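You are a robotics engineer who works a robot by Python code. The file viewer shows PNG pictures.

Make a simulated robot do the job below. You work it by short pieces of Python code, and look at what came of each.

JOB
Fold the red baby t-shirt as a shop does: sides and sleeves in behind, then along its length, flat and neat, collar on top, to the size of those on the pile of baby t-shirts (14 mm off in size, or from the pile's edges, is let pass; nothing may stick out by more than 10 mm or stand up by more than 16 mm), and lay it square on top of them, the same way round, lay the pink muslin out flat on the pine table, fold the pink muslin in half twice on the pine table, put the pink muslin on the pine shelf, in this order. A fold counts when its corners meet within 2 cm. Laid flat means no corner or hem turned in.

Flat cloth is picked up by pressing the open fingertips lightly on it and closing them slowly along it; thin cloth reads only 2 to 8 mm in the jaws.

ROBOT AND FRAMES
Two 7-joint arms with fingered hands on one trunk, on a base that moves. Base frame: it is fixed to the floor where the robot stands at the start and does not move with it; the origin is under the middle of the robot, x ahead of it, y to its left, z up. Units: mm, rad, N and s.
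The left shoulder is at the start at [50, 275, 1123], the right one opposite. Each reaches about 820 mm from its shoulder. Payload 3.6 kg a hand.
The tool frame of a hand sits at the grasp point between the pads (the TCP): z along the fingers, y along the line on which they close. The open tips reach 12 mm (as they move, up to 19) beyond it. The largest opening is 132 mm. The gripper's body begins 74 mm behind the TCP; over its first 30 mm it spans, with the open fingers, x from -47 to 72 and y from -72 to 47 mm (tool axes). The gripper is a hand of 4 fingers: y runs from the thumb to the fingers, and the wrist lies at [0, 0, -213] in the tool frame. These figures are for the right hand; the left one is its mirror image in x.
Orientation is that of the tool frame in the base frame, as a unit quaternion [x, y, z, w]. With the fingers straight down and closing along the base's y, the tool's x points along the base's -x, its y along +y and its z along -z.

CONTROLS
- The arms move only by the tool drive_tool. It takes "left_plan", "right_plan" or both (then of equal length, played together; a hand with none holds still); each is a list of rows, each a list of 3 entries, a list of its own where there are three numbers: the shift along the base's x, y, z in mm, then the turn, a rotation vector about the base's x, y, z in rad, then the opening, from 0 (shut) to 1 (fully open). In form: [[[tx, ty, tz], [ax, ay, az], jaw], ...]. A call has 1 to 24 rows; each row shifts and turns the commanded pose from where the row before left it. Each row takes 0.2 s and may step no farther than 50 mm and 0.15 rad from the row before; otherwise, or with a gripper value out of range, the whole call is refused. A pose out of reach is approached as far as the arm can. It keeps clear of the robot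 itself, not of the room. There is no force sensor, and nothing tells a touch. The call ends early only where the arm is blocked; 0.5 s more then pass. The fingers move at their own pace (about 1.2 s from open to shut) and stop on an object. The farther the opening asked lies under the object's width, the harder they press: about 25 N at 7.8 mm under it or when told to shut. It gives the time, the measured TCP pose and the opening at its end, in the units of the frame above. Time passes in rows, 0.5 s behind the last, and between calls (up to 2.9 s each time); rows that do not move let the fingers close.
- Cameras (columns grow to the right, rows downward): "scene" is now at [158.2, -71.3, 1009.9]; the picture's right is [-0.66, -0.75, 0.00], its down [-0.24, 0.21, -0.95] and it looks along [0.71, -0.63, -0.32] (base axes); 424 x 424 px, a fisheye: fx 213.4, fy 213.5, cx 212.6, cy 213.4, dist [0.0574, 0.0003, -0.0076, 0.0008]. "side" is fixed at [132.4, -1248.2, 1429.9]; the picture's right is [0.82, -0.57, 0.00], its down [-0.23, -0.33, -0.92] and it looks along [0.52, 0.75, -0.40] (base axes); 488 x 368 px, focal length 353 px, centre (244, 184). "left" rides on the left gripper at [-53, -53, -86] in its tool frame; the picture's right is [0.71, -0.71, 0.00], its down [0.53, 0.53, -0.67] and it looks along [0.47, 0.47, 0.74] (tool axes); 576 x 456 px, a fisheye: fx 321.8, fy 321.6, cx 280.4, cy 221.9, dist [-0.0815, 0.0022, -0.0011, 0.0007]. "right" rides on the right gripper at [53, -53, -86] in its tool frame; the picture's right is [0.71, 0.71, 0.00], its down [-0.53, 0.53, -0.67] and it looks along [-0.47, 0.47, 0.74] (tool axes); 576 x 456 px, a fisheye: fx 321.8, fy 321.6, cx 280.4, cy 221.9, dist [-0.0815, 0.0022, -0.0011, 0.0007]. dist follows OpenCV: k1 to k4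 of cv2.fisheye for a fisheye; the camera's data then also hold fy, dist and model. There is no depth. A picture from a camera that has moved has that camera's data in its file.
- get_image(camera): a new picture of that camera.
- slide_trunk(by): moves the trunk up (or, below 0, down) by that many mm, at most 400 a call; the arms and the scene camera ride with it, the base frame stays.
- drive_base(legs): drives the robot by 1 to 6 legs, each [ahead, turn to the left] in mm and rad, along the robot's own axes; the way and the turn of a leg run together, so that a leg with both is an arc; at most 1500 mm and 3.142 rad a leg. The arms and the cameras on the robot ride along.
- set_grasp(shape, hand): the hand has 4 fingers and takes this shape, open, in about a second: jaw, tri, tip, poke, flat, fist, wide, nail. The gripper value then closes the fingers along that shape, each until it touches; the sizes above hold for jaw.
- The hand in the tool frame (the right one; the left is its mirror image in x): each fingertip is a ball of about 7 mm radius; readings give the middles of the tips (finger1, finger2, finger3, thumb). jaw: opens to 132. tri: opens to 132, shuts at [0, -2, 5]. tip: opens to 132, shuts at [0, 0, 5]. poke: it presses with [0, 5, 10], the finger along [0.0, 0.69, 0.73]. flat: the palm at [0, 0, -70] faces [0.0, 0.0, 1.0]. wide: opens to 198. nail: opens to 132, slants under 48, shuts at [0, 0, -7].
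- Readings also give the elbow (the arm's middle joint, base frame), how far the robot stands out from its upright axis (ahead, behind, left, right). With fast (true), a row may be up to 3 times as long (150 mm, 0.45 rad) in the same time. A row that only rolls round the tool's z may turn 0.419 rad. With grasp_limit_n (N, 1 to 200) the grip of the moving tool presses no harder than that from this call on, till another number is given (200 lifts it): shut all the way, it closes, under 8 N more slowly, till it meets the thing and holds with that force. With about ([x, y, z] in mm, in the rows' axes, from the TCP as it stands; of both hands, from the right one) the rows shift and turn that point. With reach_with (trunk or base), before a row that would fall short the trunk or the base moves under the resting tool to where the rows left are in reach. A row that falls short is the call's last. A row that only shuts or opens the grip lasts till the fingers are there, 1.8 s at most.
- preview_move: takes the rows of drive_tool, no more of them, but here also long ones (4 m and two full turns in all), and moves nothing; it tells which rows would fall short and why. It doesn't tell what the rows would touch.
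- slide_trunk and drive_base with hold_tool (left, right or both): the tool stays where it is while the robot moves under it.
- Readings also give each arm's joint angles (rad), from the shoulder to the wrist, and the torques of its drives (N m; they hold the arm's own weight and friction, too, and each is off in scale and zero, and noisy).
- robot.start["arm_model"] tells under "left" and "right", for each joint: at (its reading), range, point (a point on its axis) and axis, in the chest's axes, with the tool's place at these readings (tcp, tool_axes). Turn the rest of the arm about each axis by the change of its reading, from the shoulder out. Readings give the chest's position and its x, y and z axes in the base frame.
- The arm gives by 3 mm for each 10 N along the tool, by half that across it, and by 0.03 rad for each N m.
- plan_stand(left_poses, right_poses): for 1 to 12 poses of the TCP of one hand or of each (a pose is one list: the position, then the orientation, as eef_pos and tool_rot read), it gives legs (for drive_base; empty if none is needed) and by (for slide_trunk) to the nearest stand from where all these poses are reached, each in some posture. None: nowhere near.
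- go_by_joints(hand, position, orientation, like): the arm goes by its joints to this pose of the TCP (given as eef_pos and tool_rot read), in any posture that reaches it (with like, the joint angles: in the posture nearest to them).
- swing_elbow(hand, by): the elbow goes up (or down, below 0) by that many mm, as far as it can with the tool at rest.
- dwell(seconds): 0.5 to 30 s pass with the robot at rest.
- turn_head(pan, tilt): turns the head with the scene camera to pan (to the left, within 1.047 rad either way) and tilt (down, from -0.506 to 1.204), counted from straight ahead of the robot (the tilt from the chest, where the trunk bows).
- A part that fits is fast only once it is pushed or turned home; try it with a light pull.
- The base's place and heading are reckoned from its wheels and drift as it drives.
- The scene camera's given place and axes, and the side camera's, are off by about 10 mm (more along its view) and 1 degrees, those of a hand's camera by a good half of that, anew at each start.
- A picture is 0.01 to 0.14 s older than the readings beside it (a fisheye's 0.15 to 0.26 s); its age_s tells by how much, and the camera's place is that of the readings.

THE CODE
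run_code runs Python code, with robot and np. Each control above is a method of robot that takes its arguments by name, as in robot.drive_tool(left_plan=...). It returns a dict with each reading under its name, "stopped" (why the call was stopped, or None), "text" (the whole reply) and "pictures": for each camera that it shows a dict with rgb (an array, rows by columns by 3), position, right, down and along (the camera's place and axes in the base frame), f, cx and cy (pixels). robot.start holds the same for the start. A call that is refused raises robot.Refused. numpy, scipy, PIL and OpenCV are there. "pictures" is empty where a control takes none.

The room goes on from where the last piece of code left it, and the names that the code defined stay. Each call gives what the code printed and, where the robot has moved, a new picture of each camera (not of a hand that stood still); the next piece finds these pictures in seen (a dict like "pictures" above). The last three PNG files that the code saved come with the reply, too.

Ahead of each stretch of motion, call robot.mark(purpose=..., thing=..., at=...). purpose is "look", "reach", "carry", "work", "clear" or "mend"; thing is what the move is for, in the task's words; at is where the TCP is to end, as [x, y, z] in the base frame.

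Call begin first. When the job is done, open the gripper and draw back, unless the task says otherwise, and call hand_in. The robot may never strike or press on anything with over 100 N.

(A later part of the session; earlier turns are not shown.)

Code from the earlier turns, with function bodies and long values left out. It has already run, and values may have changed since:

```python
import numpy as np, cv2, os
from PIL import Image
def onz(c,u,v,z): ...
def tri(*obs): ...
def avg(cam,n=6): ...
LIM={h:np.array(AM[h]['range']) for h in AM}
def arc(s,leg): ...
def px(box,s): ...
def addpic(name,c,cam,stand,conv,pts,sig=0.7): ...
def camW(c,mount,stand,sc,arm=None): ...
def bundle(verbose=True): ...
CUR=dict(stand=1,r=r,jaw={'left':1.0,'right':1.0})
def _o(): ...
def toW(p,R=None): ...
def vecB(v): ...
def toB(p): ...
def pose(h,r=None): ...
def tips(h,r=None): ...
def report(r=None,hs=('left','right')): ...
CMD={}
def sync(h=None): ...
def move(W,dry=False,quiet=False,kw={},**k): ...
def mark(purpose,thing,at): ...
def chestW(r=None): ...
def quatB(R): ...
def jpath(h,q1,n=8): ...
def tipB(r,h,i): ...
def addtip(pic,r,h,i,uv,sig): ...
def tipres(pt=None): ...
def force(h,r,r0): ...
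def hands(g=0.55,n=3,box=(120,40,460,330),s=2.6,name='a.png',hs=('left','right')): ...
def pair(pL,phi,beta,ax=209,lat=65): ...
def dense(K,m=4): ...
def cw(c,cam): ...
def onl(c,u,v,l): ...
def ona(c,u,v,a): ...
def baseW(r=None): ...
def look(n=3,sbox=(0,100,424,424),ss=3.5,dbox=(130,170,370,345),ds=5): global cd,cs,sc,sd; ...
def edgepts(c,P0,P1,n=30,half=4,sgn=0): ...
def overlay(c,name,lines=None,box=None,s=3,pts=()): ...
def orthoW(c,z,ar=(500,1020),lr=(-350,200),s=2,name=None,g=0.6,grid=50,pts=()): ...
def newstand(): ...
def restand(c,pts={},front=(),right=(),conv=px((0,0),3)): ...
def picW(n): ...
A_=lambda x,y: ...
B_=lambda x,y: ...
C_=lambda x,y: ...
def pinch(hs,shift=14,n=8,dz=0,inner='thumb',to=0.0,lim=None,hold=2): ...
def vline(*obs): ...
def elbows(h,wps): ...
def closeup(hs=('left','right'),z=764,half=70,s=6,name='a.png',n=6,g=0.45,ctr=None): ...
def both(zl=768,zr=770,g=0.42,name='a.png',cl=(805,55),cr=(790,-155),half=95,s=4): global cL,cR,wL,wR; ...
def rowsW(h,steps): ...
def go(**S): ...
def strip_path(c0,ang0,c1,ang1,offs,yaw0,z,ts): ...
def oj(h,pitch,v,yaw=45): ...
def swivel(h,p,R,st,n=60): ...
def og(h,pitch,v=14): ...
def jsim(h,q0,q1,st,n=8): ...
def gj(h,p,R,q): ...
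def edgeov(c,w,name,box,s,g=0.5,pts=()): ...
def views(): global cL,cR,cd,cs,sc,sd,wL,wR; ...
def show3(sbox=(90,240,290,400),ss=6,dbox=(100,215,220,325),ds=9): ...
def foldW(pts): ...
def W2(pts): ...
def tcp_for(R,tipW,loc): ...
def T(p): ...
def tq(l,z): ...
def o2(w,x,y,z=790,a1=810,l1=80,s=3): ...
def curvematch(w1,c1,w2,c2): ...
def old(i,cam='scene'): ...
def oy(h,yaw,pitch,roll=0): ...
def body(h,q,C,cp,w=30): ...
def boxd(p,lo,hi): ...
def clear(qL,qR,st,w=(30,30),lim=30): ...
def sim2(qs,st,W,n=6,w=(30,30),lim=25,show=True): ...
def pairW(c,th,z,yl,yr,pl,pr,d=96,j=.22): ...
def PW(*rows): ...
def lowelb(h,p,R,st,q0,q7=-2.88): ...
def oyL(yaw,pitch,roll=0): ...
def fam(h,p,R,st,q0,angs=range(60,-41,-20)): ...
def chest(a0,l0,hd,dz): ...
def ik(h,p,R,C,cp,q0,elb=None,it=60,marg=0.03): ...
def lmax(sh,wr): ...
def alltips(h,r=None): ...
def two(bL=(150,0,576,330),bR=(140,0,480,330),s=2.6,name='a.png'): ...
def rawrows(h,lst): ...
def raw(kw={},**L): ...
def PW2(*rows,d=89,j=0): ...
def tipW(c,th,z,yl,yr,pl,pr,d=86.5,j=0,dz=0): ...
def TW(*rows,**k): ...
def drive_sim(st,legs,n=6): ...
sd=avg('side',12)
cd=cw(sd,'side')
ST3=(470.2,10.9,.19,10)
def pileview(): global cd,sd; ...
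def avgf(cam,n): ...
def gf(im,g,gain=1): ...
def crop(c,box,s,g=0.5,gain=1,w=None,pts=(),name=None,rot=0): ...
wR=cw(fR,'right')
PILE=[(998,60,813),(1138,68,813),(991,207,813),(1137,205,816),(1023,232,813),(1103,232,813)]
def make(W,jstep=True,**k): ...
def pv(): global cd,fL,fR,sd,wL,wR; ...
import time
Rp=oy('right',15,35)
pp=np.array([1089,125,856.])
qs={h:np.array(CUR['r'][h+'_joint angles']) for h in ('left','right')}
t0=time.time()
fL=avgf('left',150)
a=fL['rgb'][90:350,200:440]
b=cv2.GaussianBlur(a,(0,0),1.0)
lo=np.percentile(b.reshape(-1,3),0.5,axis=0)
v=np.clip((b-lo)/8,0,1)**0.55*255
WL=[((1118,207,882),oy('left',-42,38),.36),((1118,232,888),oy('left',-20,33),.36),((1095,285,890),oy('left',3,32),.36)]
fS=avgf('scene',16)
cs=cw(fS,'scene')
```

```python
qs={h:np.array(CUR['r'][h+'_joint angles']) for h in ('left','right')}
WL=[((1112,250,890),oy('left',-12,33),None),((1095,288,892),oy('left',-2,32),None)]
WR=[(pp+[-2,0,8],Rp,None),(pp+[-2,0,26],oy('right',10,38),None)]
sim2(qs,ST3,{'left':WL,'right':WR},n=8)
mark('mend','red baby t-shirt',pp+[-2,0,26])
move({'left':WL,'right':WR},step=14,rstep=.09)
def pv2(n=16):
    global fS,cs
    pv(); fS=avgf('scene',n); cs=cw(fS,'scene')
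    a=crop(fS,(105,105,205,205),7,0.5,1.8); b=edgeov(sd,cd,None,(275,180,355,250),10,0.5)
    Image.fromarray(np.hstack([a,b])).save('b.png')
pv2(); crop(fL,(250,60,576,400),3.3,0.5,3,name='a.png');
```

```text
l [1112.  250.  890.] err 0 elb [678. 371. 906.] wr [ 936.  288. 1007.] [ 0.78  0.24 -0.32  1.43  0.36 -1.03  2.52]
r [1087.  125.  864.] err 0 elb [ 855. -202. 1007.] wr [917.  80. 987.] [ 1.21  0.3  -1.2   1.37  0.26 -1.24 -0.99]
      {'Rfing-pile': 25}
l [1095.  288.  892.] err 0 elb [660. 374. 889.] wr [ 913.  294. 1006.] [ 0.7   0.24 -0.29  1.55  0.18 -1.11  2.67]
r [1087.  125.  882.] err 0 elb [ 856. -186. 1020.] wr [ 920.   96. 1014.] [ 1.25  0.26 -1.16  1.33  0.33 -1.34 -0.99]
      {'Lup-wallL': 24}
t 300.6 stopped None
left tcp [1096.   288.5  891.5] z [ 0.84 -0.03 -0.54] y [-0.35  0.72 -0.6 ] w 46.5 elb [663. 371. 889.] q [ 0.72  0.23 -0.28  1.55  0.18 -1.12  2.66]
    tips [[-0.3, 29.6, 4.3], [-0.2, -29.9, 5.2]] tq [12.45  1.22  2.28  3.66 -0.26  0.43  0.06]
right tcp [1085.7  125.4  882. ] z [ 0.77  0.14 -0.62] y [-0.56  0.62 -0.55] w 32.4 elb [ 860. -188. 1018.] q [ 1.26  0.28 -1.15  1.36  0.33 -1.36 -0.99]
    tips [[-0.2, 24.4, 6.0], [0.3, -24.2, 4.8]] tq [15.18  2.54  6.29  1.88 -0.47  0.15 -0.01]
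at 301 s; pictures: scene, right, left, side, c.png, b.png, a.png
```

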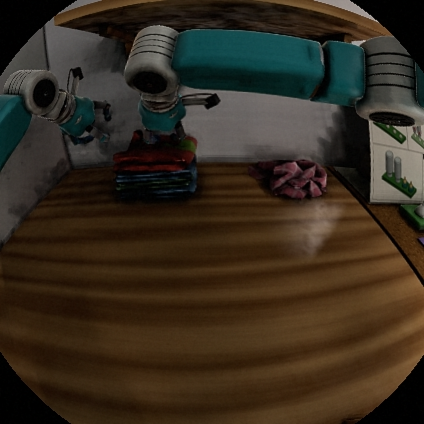

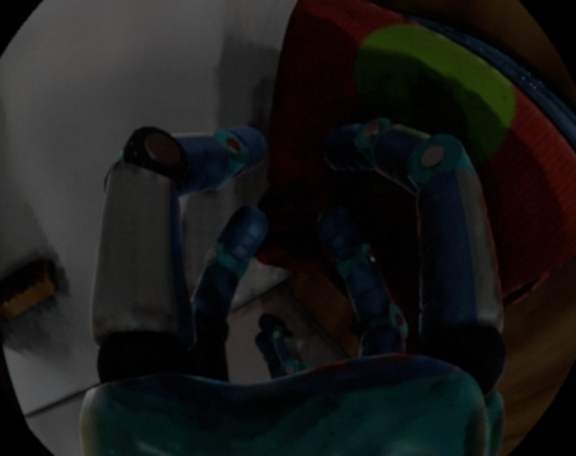

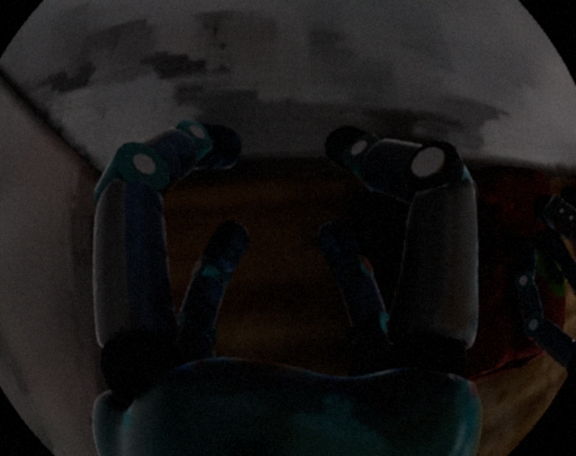

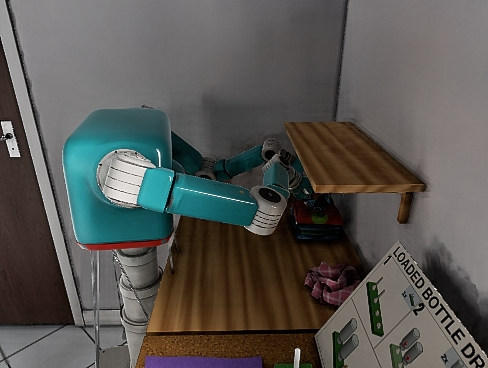

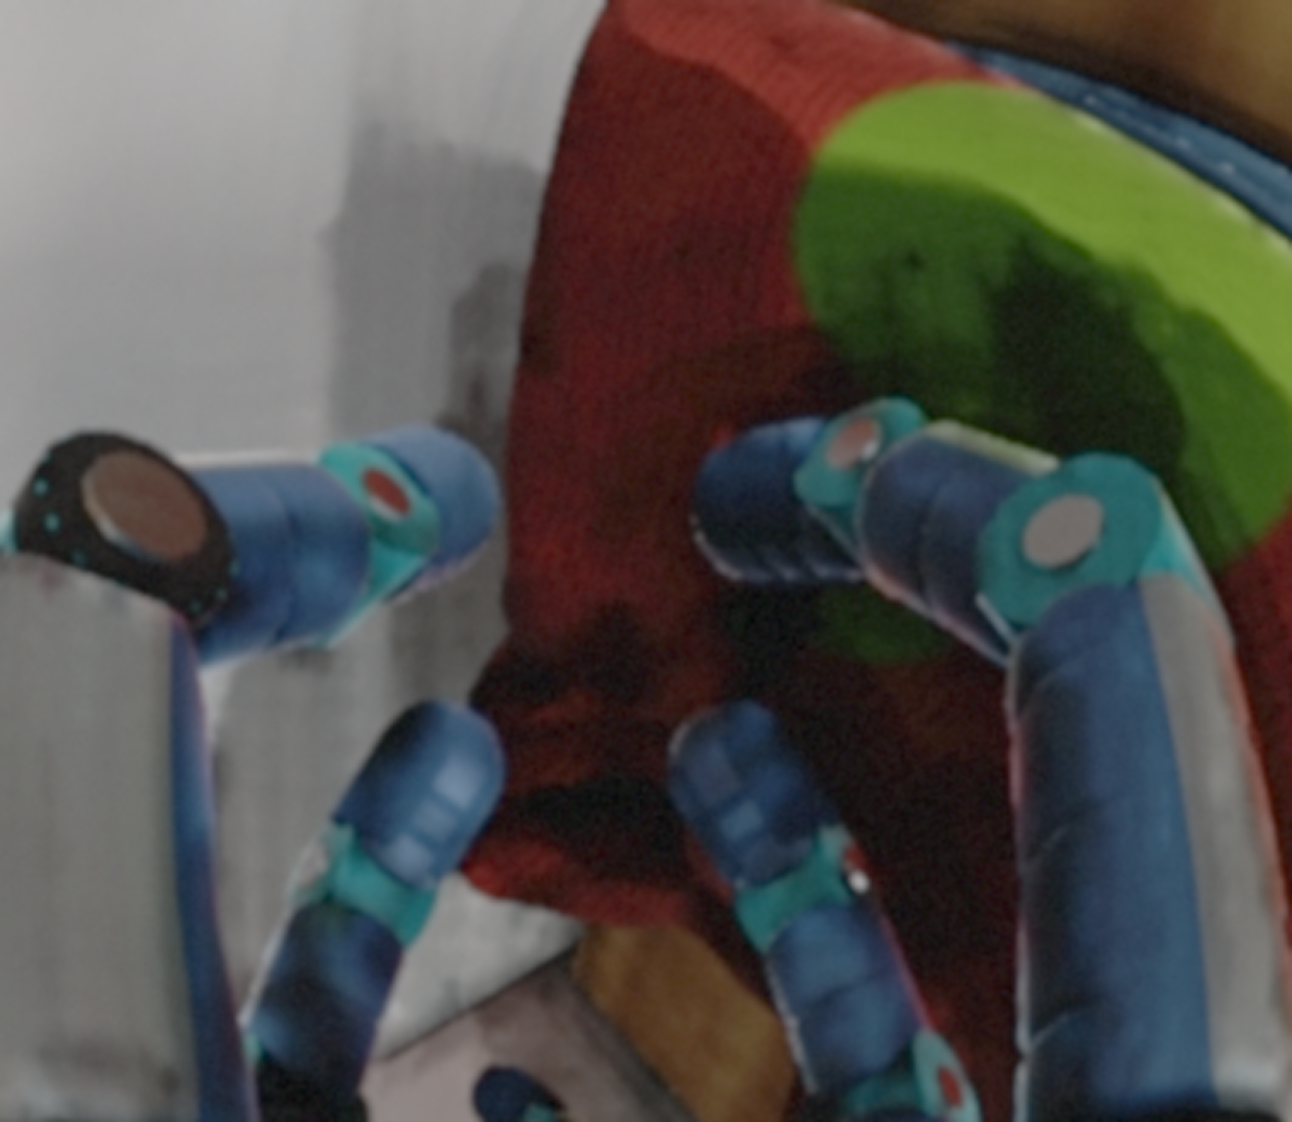

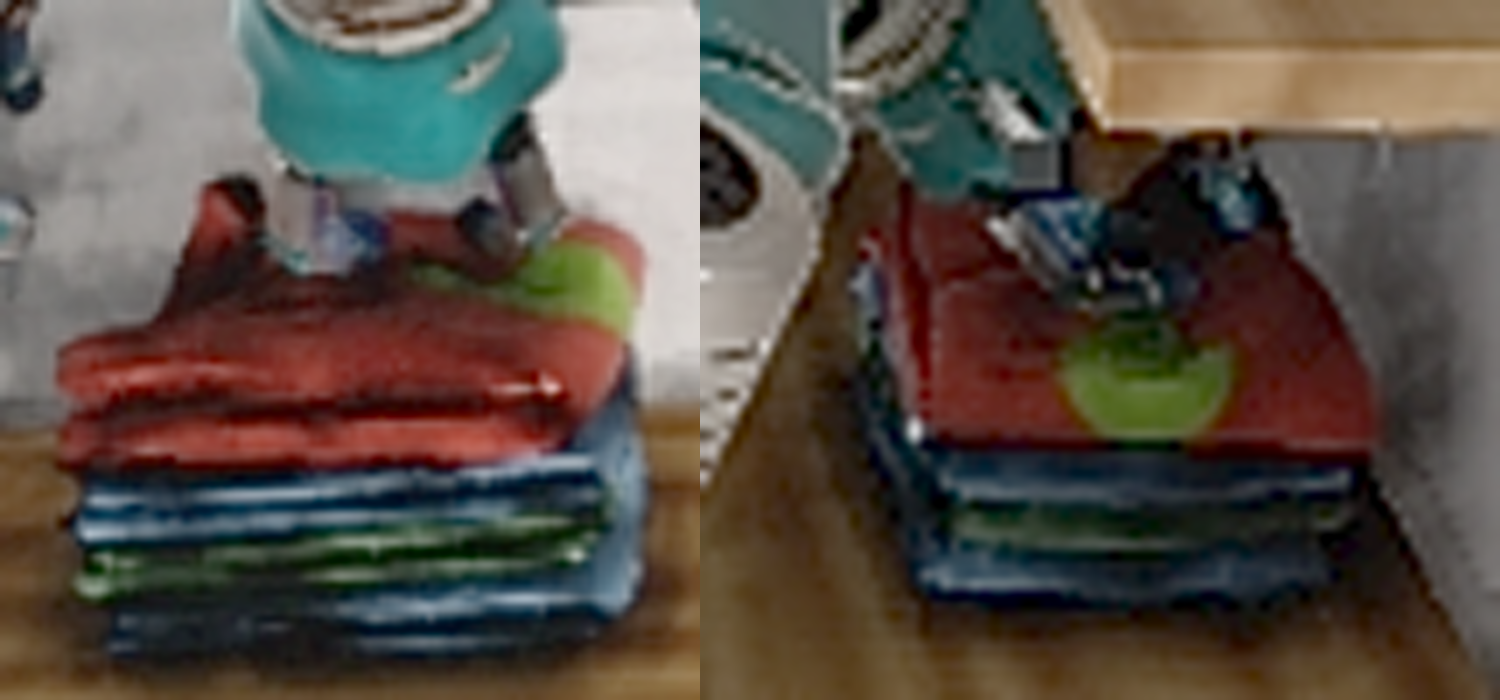

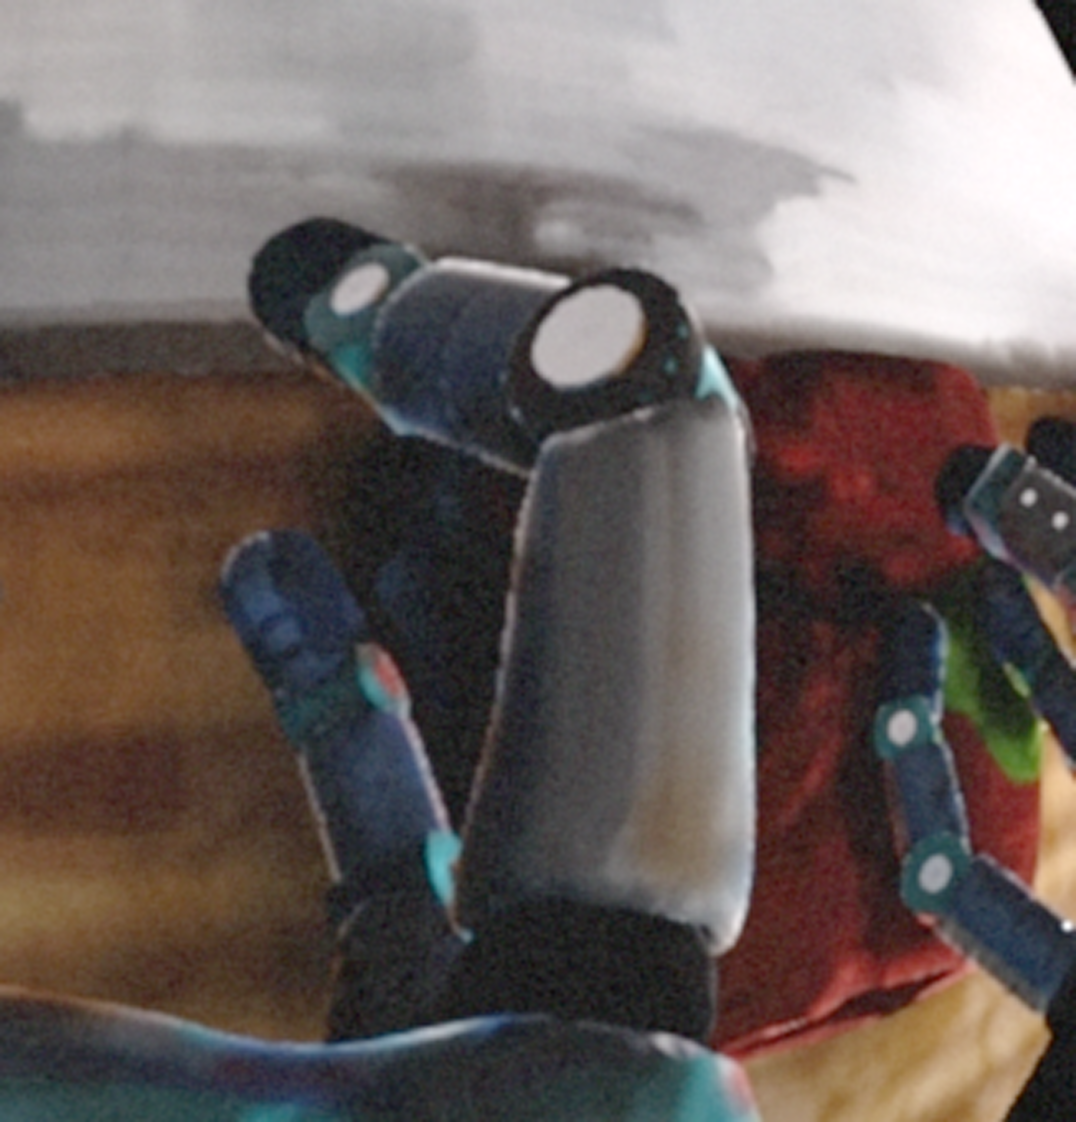

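```python
fs=px((105,105,205,205),7); fc=px((120,0,500,330),3.4)
print('peak',tri((cs,*fs(225,185)),(wR,*fc(462,865))))
for nm,xy in dict(base1=(510,640),base2=(600,800),top1=(580,918),top2=(690,925)).items(): print(nm,[onz(wR,*fc(*xy),z).round() for z in (845,855,865)])
qs={h:np.array(CUR['r'][h+'_joint angles']) for h in ('left','right')}
Rs=oy('right',24,37); off=Rs@np.array([0,23.5,5]); print(off, Rs@np.array([23.5,0,5]))
tp=[(1110,150,861),(1111,185,858),(1111,205,852),(1111,217,846)]
WR=[(np.array(t)-off,Rs,.25) for t in tp]
sim2(qs,ST3,{'right':WR},w=(46,33));
```

```text
peak (array([1111.65,  196.52,  873.57]), [2.7, 2.7])
base1 [array([1142.,  186.,  845.]), array([1131.,  172.,  855.]), array([1119.,  157.,  865.])]
base2 [array([1112.,  202.,  845.]), array([1104.,  186.,  855.]), array([1096.,  170.,  865.])]
top1 [array([1110.,  240.,  845.]), array([1102.,  220.,  855.]), array([1094.,  200.,  865.])]
top2 [array([1085.,  209.,  845.]), array([1079.,  192.,  855.]), array([1074.,  175.,  865.])]
[-12.25  12.74 -16.28] [  1.27 -17.62 -16.28]
r [1122.  137.  877.] err 0 elb [ 861. -202. 1025.] wr [ 965.   68. 1007.] [ 1.26  0.32 -1.17  1.23  0.43 -1.01 -1.22]
      {}
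r [1123.  172.  874.] err 0 elb [ 853. -162. 1029.] wr [ 966.  103. 1004.] [ 1.3   0.2  -1.17  1.06  0.43 -0.97 -1.23]
      {}
r [1123.  192.  868.] err 0 elb [ 844. -138. 1030.] wr [966. 123. 998.] [ 1.32  0.12 -1.17  0.94  0.43 -0.93 -1.24]
      {'Lfing-Rfing': 23}
r [1123.  204.  862.] err 0 elb [ 836. -121. 1030.] wr [966. 135. 992.] [ 1.34  0.06 -1.18  0.84  0.43 -0.89 -1.25]
      {'Lfing-Rfing': 15, 'Rfing-pile': 22}
at 301 s; pictures: none, as the robot has not moved
```

```python
tp=[(1108,168,882),(1111,188,880),(1113,195,866),(1116,202,853),(1117,205,846)]
WR=[(np.array(t)-off,Rs,None) for t in tp]
mark('mend','red baby t-shirt',WR[-1][0])
move({'right':WR[:2]},step=20,quiet=True); r1=CUR['r']
move({'right':WR[2:]},step=8)
print(force('right',CUR['r'],r1),np.round(alltips('right')))
pv2(); crop(fL,(250,60,576,400),3.3,0.5,3,name='a.png');
```

```text
t 303.7 stopped None
right tcp [1128.4  192.5  862.7] z [ 0.72  0.32 -0.61] y [-0.68  0.47 -0.56] w 32.4 elb [ 846. -135. 1027.] q [ 1.33  0.12 -1.16  0.92  0.43 -0.92 -1.26]
    tips [[-0.4, 23.7, 5.3], [0.3, -24.2, 4.8]] tq [15.43  1.69  5.04  1.25 -0.25  0.37 -0.09]
[-1.55 -3.6   2.11] [[1130.  175.  847.]
 [1116.  206.  846.]
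 [1135.  213.  873.]
 [1148.  182.  873.]]
at 304 s; pictures: scene, right, side, c.png, b.png, a.png
```

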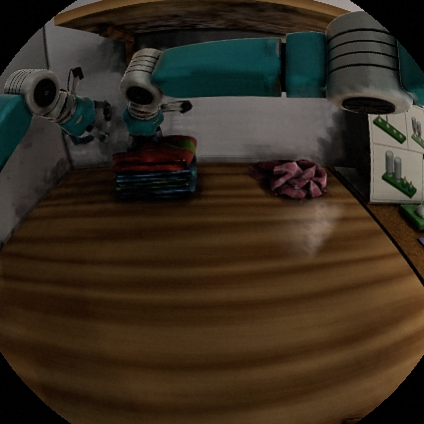

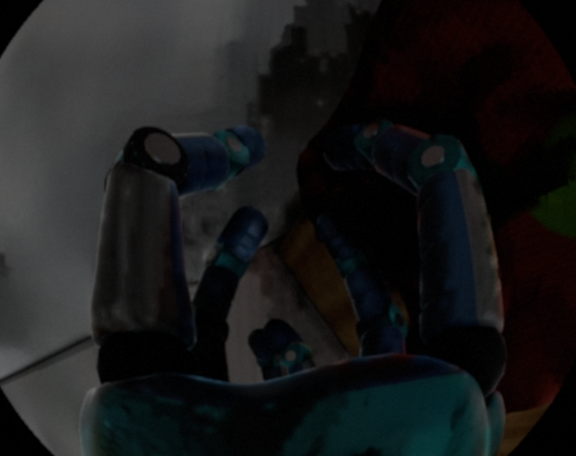

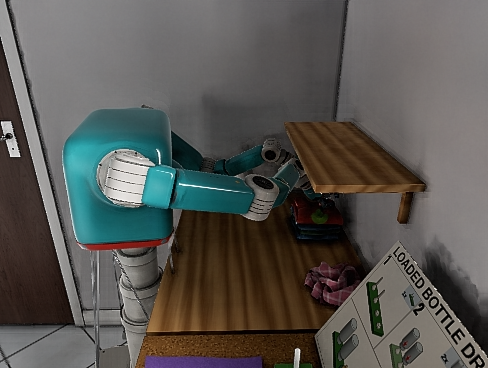

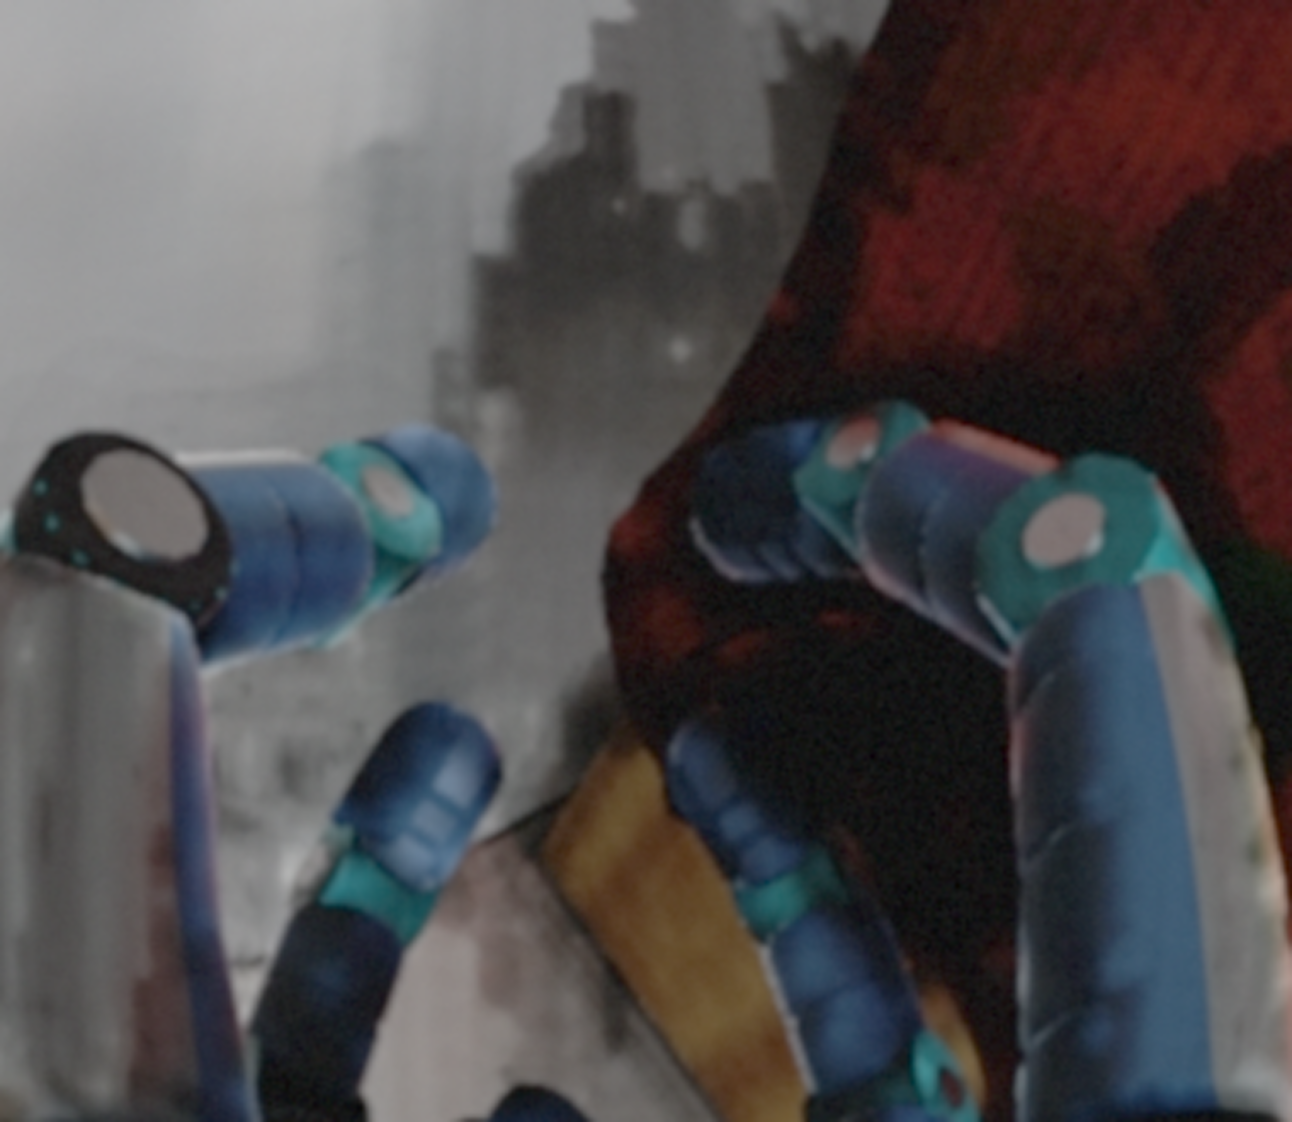

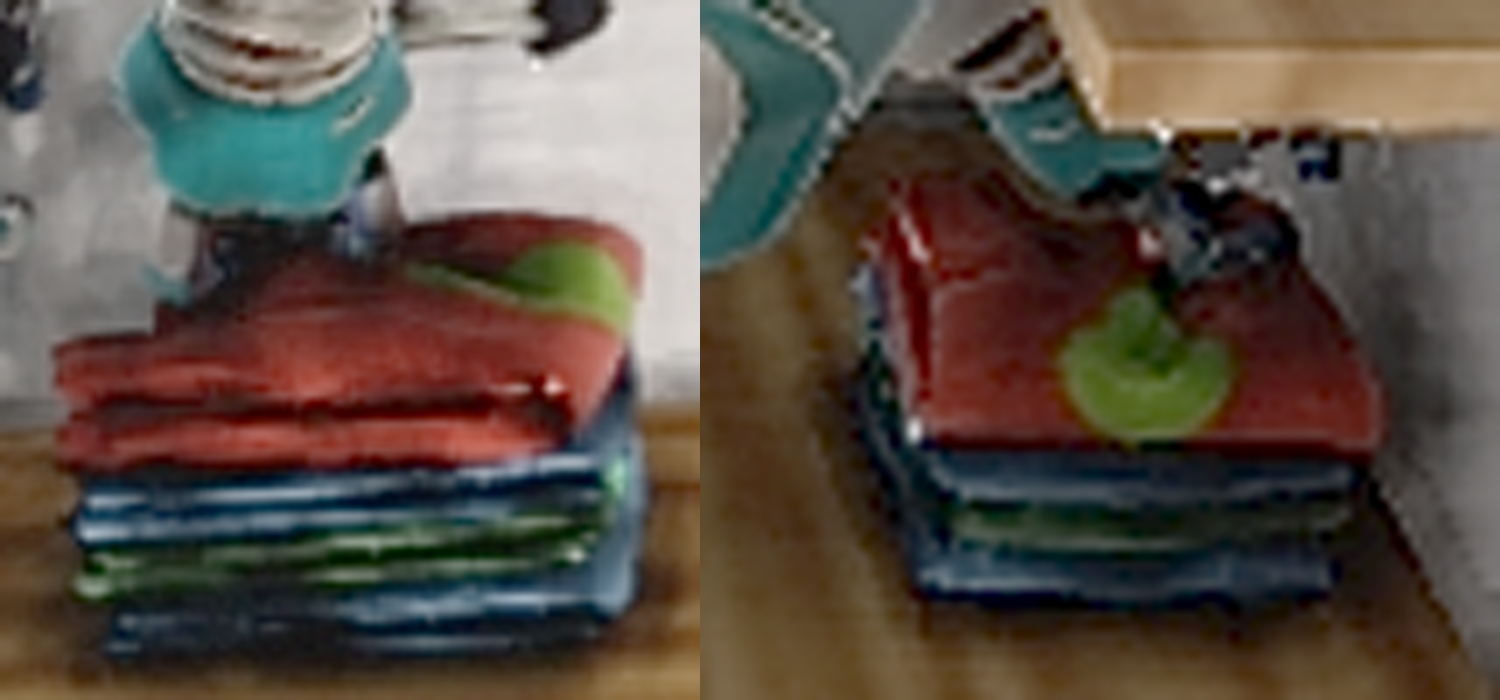

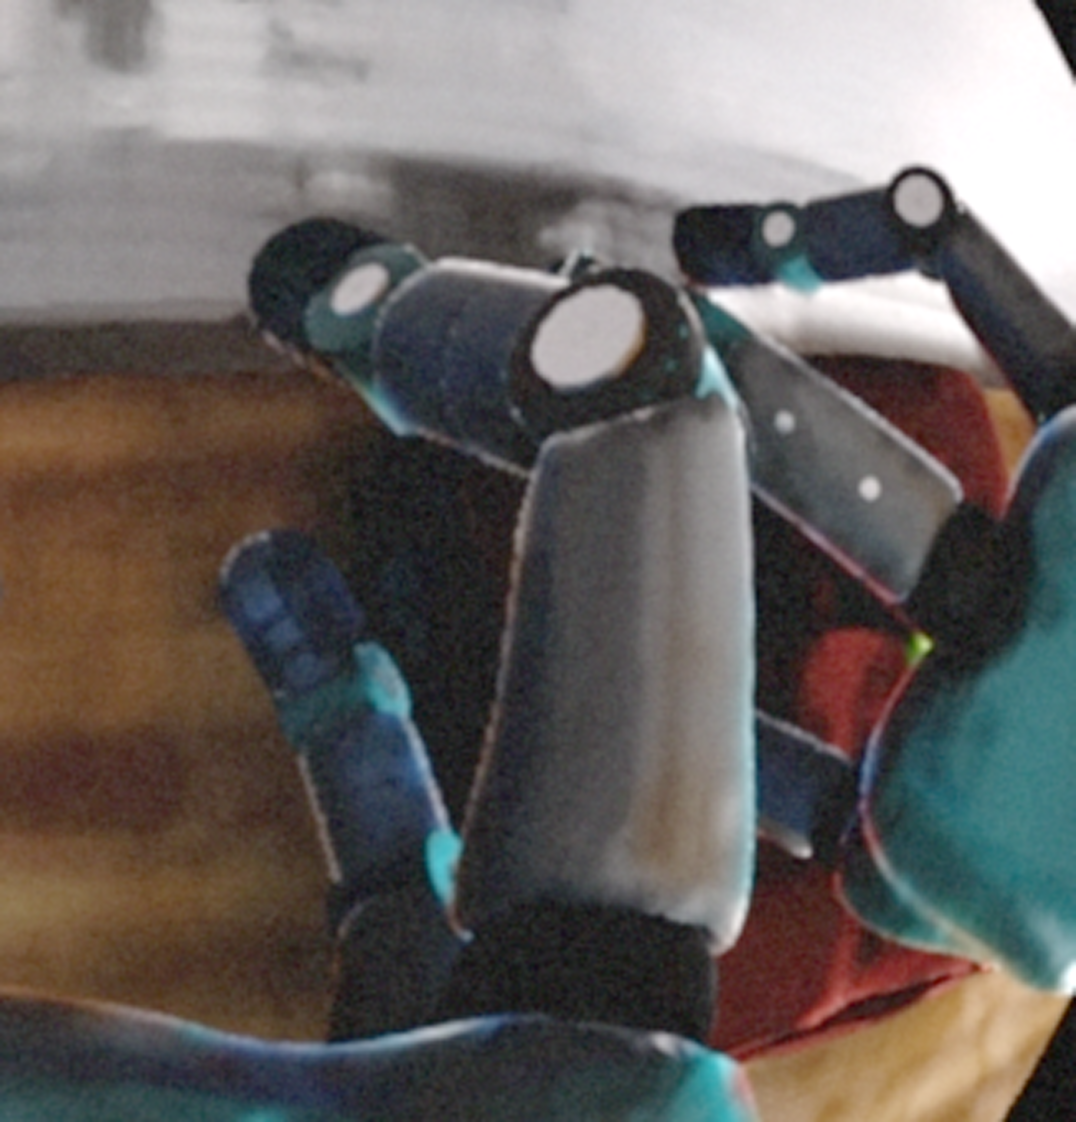

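```python
for xy in [(885,10),(830,170),(770,310),(700,420),(640,490),(605,560),(615,680),(660,760),(930,985),(985,1080)]: print(xy,[onz(wR,*fc(*xy),z).round() for z in (838,846)])
fR=avgf('right',30); crop(fR,(260,0,576,456),2.6,0.5,4,name='c.png');
```

```text
(885, 10) [array([1149.,  126.,  838.]), array([1144.,  124.,  846.])]
(830, 170) [array([1147.,  145.,  838.]), array([1142.,  141.,  846.])]
(770, 310) [array([1145.,  163.,  838.]), array([1140.,  157.,  846.])]
(700, 420) [array([1147.,  181.,  838.]), array([1142.,  174.,  846.])]
(640, 490) [array([1150.,  197.,  838.]), array([1144.,  188.,  846.])]
(605, 560) [array([1150.,  212.,  838.]), array([1144.,  202.,  846.])]
(615, 680) [array([1139.,  228.,  838.]), array([1135.,  216.,  846.])]
(660, 760) [array([1127.,  231.,  838.]), array([1123.,  218.,  846.])]
(930, 985) [array([1080.,  211.,  838.]), array([1081.,  200.,  846.])]
(985, 1080) [array([1065.,  212.,  838.]), array([1068.,  202.,  846.])]
at 304 s; pictures: c.png
```

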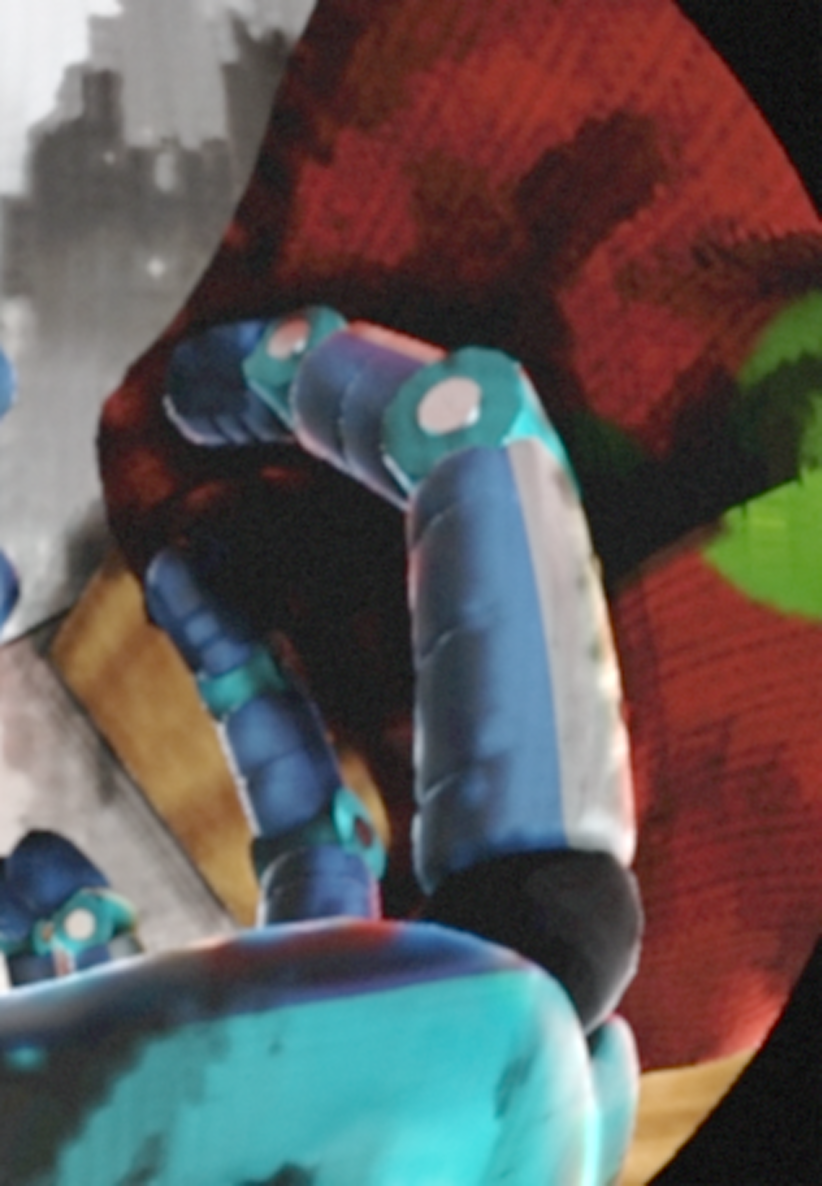

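```python
p4=CMD['right'][0]
qs={h:np.array(CUR['r'][h+'_joint angles']) for h in ('left','right')}
WR=[(p4+[0,0,-2.5],Rs,None),(p4+[-2,0,6],Rs,None),(p4+[-14,-4,22],Rs,None),((1060,150,900),oy('right',15,38),None)]
sim2(qs,ST3,{'right':WR},w=(46,33))
mark('clear','red baby t-shirt',WR[-1][0])
move({'right':WR},step=14)
pv2(); crop(fL,(250,60,576,400),3.3,0.5,3,name='a.png');
```

```text
r [1129.  192.  860.] err 0 elb [ 840. -132. 1026.] wr [972. 123. 989.] [ 1.32  0.09 -1.17  0.88  0.43 -0.89 -1.26]
      {'Rfing-pile': 20}
r [1127.  192.  868.] err 0 elb [ 843. -135. 1030.] wr [970. 123. 998.] [ 1.33  0.11 -1.16  0.91  0.43 -0.92 -1.26]
      {'Rfing-pile': 23, 'Lfing-Rfing': 23}
r [1115.  188.  884.] err 0 elb [ 849. -149. 1033.] wr [ 958.  119. 1014.] [ 1.32  0.16 -1.15  1.04  0.43 -1.   -1.23]
      {'Lfing-Rfing': 20}
r [1060.  150.  900.] err 0 elb [ 857. -180. 1025.] wr [ 896.  106. 1032.] [ 1.28  0.25 -1.15  1.41  0.35 -1.37 -1.02]
      {}
t 305.9 stopped None
right tcp [1058.9  149.4  900.5] z [ 0.76  0.21 -0.62] y [-0.61  0.57 -0.56] w 32.4 elb [ 861. -183. 1027.] q [ 1.29  0.27 -1.16  1.44  0.37 -1.38 -1.01]
    tips [[-0.4, 23.7, 5.3], [0.3, -24.2, 4.8]] tq [14.73  1.89  6.41  1.15 -0.41  0.22 -0.07]
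at 306 s; pictures: scene, right, side, c.png, b.png, a.png
```

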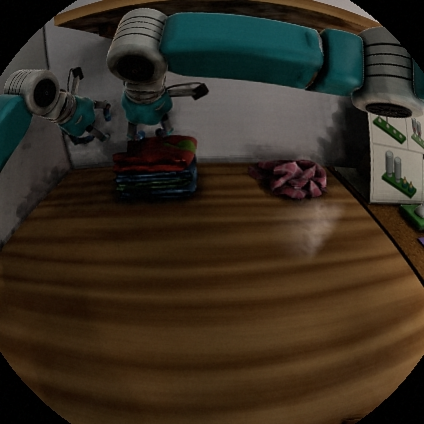

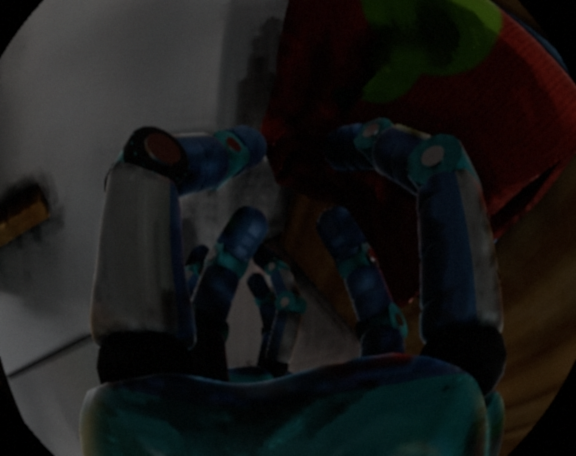

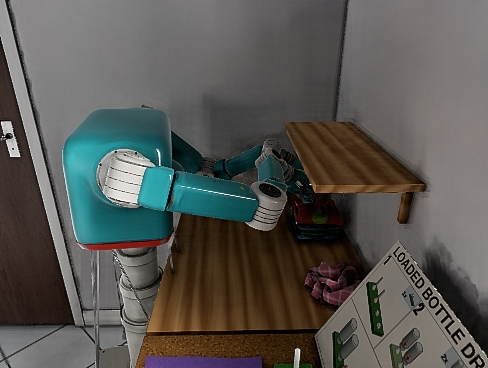

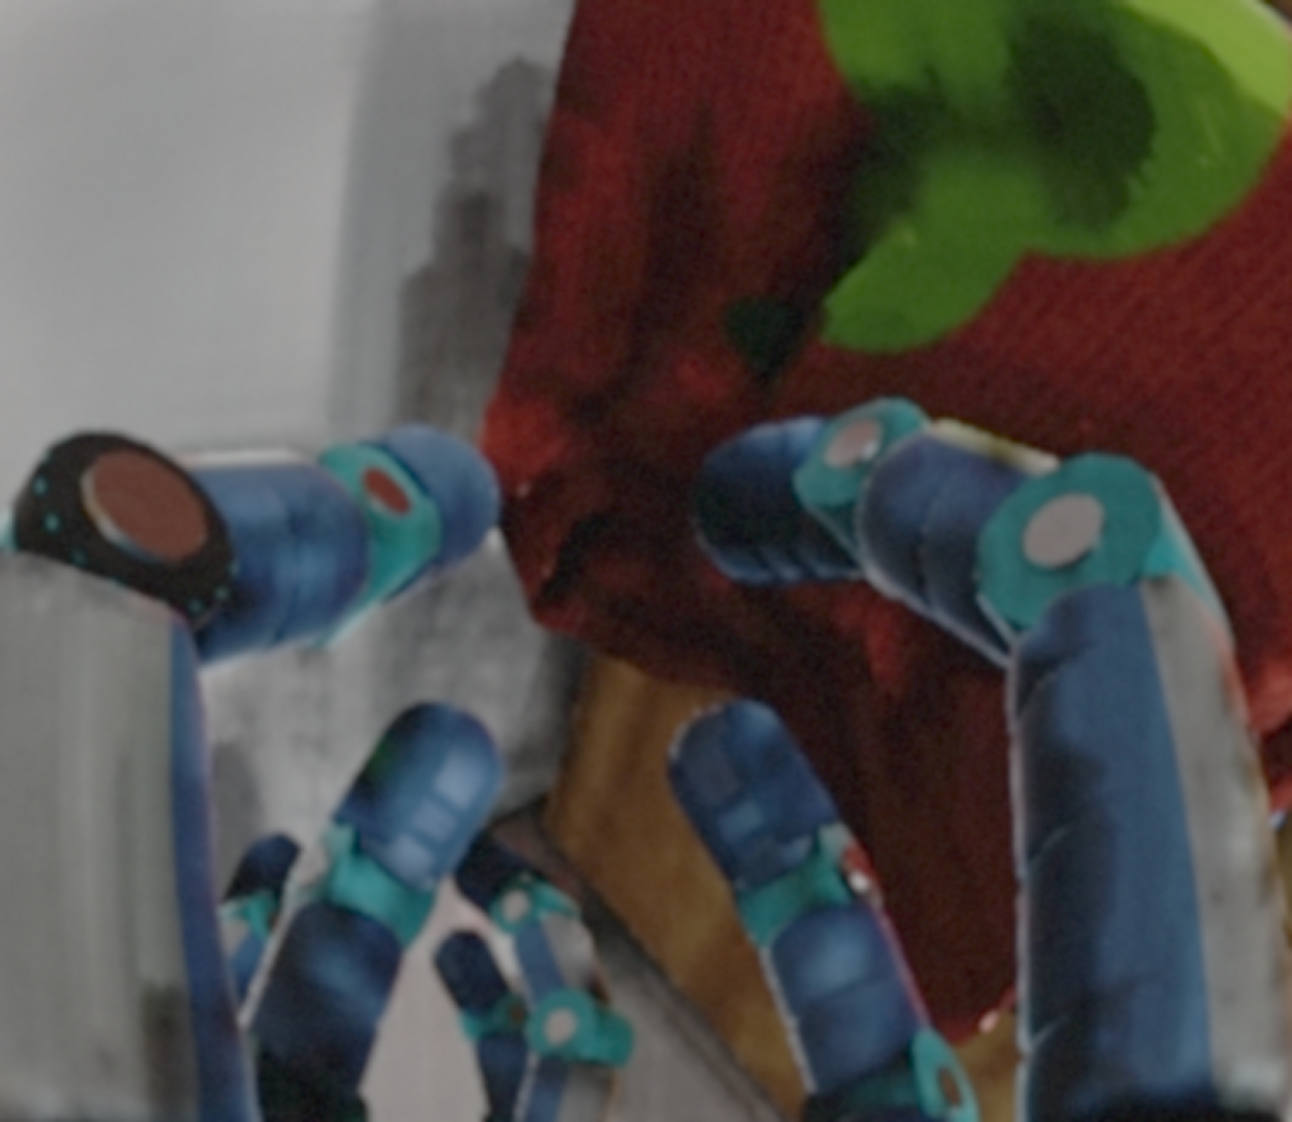

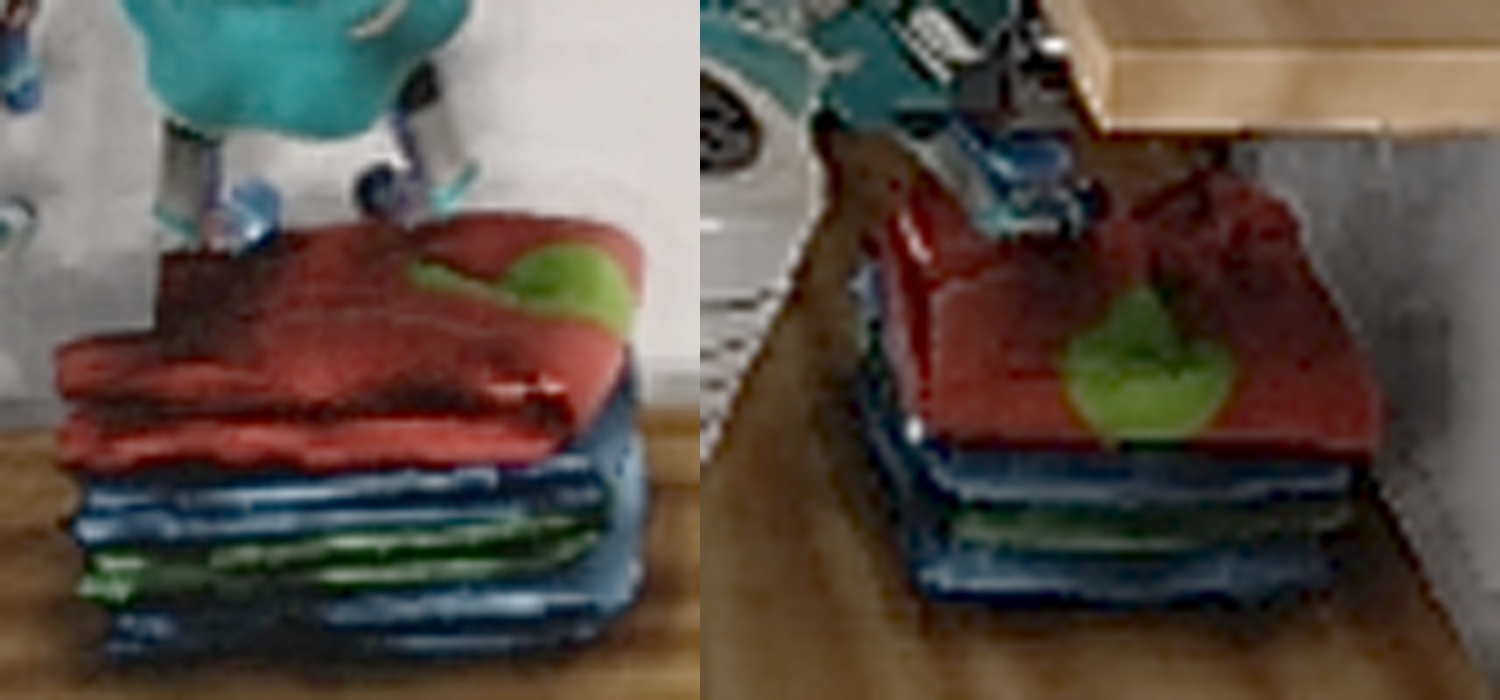

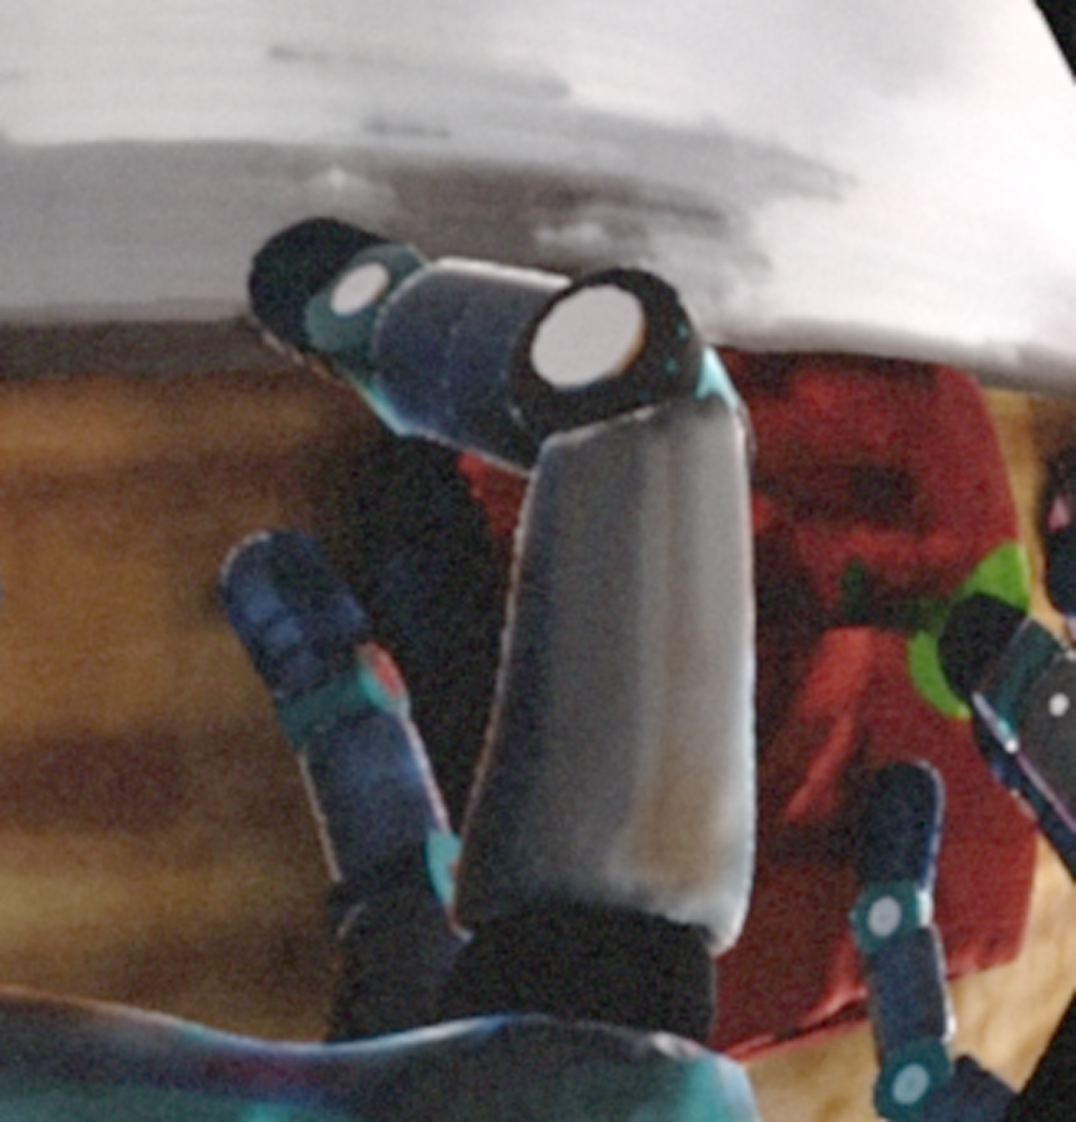

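```python
fs=px((105,105,205,205),7); fd=lambda x,y:(275+(x-700+.5)/10-.5,180+(y+.5)/10-.5)
print('right cam outline')
for xy in [(575,5),(545,150),(525,290),(485,420),(500,540),(535,622),(640,670),(740,695),(950,1042),(1010,990)]: print(xy,[onz(wR,*fc(*xy),z).round() for z in (838,846)])
print('scene far silhouette (a=1130, 1100)')
for xy in [(162,255),(250,250),(300,228),(350,220),(450,213),(520,211),(600,222),(640,245)]: print(xy,[ona(cs,*fs(*xy),a).round() for a in (1135,1110)])
print('scene near edge a=990')
for xy in [(58,350),(58,400),(58,465),(150,335),(300,400),(300,468),(560,440),(575,400),(80,480),(80,530),(600,465),(300,490)]: print(xy,ona(cs,*fs(*xy),990).round())
print('tri far neck',tri((cs,*fs(162,255)),(wR,*fc(535,622))))
print('tri near neck',tri((cs,*fs(58,350)),(wR,*fc(950,1042))))
print('leaf tip',tri((cs,*fs(410,265)),(wR,*fc(822,338))))
fS=avgf('scene',40); crop(fS,(105,120,205,205),13,0.5,1.8,w=cs,pts=PILE,name='b.png')
sd=avg('side',30); edgeov(sd,cd,'c.png',(280,185,350,245),18,0.5,pts=PILE);
```

```text
right cam outline
(575, 5) [array([1154.,  108.,  838.]), array([1145.,  105.,  846.])]
(545, 150) [array([1154.,  138.,  838.]), array([1144.,  134.,  846.])]
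(525, 290) [array([1152.,  169.,  838.]), array([1143.,  162.,  846.])]
(485, 420) [array([1157.,  204.,  838.]), array([1147.,  195.,  846.])]
(500, 540) [array([1145.,  230.,  838.]), array([1136.,  220.,  846.])]
(535, 622) [array([1129.,  242.,  838.]), array([1121.,  230.,  846.])]
(640, 670) [array([1097.,  226.,  838.]), array([1092.,  216.,  846.])]
(740, 695) [array([1075.,  209.,  838.]), array([1071.,  200.,  846.])]
(950, 1042) [array([1003.,  231.,  838.]), array([1003.,  220.,  846.])]
(1010, 990) [array([1003.,  209.,  838.]), array([1004.,  199.,  846.])]
scene far silhouette (a=1130, 1100)
(162, 255) [array([1135.,  231.,  841.]), array([1110.,  221.,  849.])]
(250, 250) [array([1135.,  198.,  841.]), array([1110.,  190.,  849.])]
(300, 228) [array([1135.,  179.,  848.]), array([1110.,  171.,  855.])]
(350, 220) [array([1135.,  160.,  850.]), array([1110.,  154.,  857.])]
(450, 213) [array([1135.,  125.,  851.]), array([1110.,  120.,  858.])]
(520, 211) [array([1135.,  100.,  850.]), array([1110.,   97.,  858.])]
(600, 222) [array([1135.,   73.,  846.]), array([1110.,   71.,  853.])]
(640, 245) [array([1135.,   60.,  837.]), array([1110.,   58.,  845.])]
scene near edge a=990
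(58, 350) [990. 208. 862.]
(58, 400) [990. 211. 848.]
(58, 465) [990. 216. 828.]
(150, 335) [990. 181. 865.]
(300, 400) [990. 142. 844.]
(300, 468) [990. 145. 824.]
(560, 440) [990.  74. 830.]
(575, 400) [990.  69. 842.]
(80, 480) [990. 210. 823.]
(80, 530) [990. 214. 807.]
(600, 465) [990.  63. 823.]
(300, 490) [990. 146. 817.]
tri far neck (array([1118.19,  225.49,  847.58]), [1.5, 1.5])
tri near neck (array([1003.88,  213.2 ,  854.76]), [2.7, 2.7])
leaf tip (array([1077.99,  129.38,  851.62]), [1.5, 1.5])
at 306 s; pictures: b.png, c.png
```

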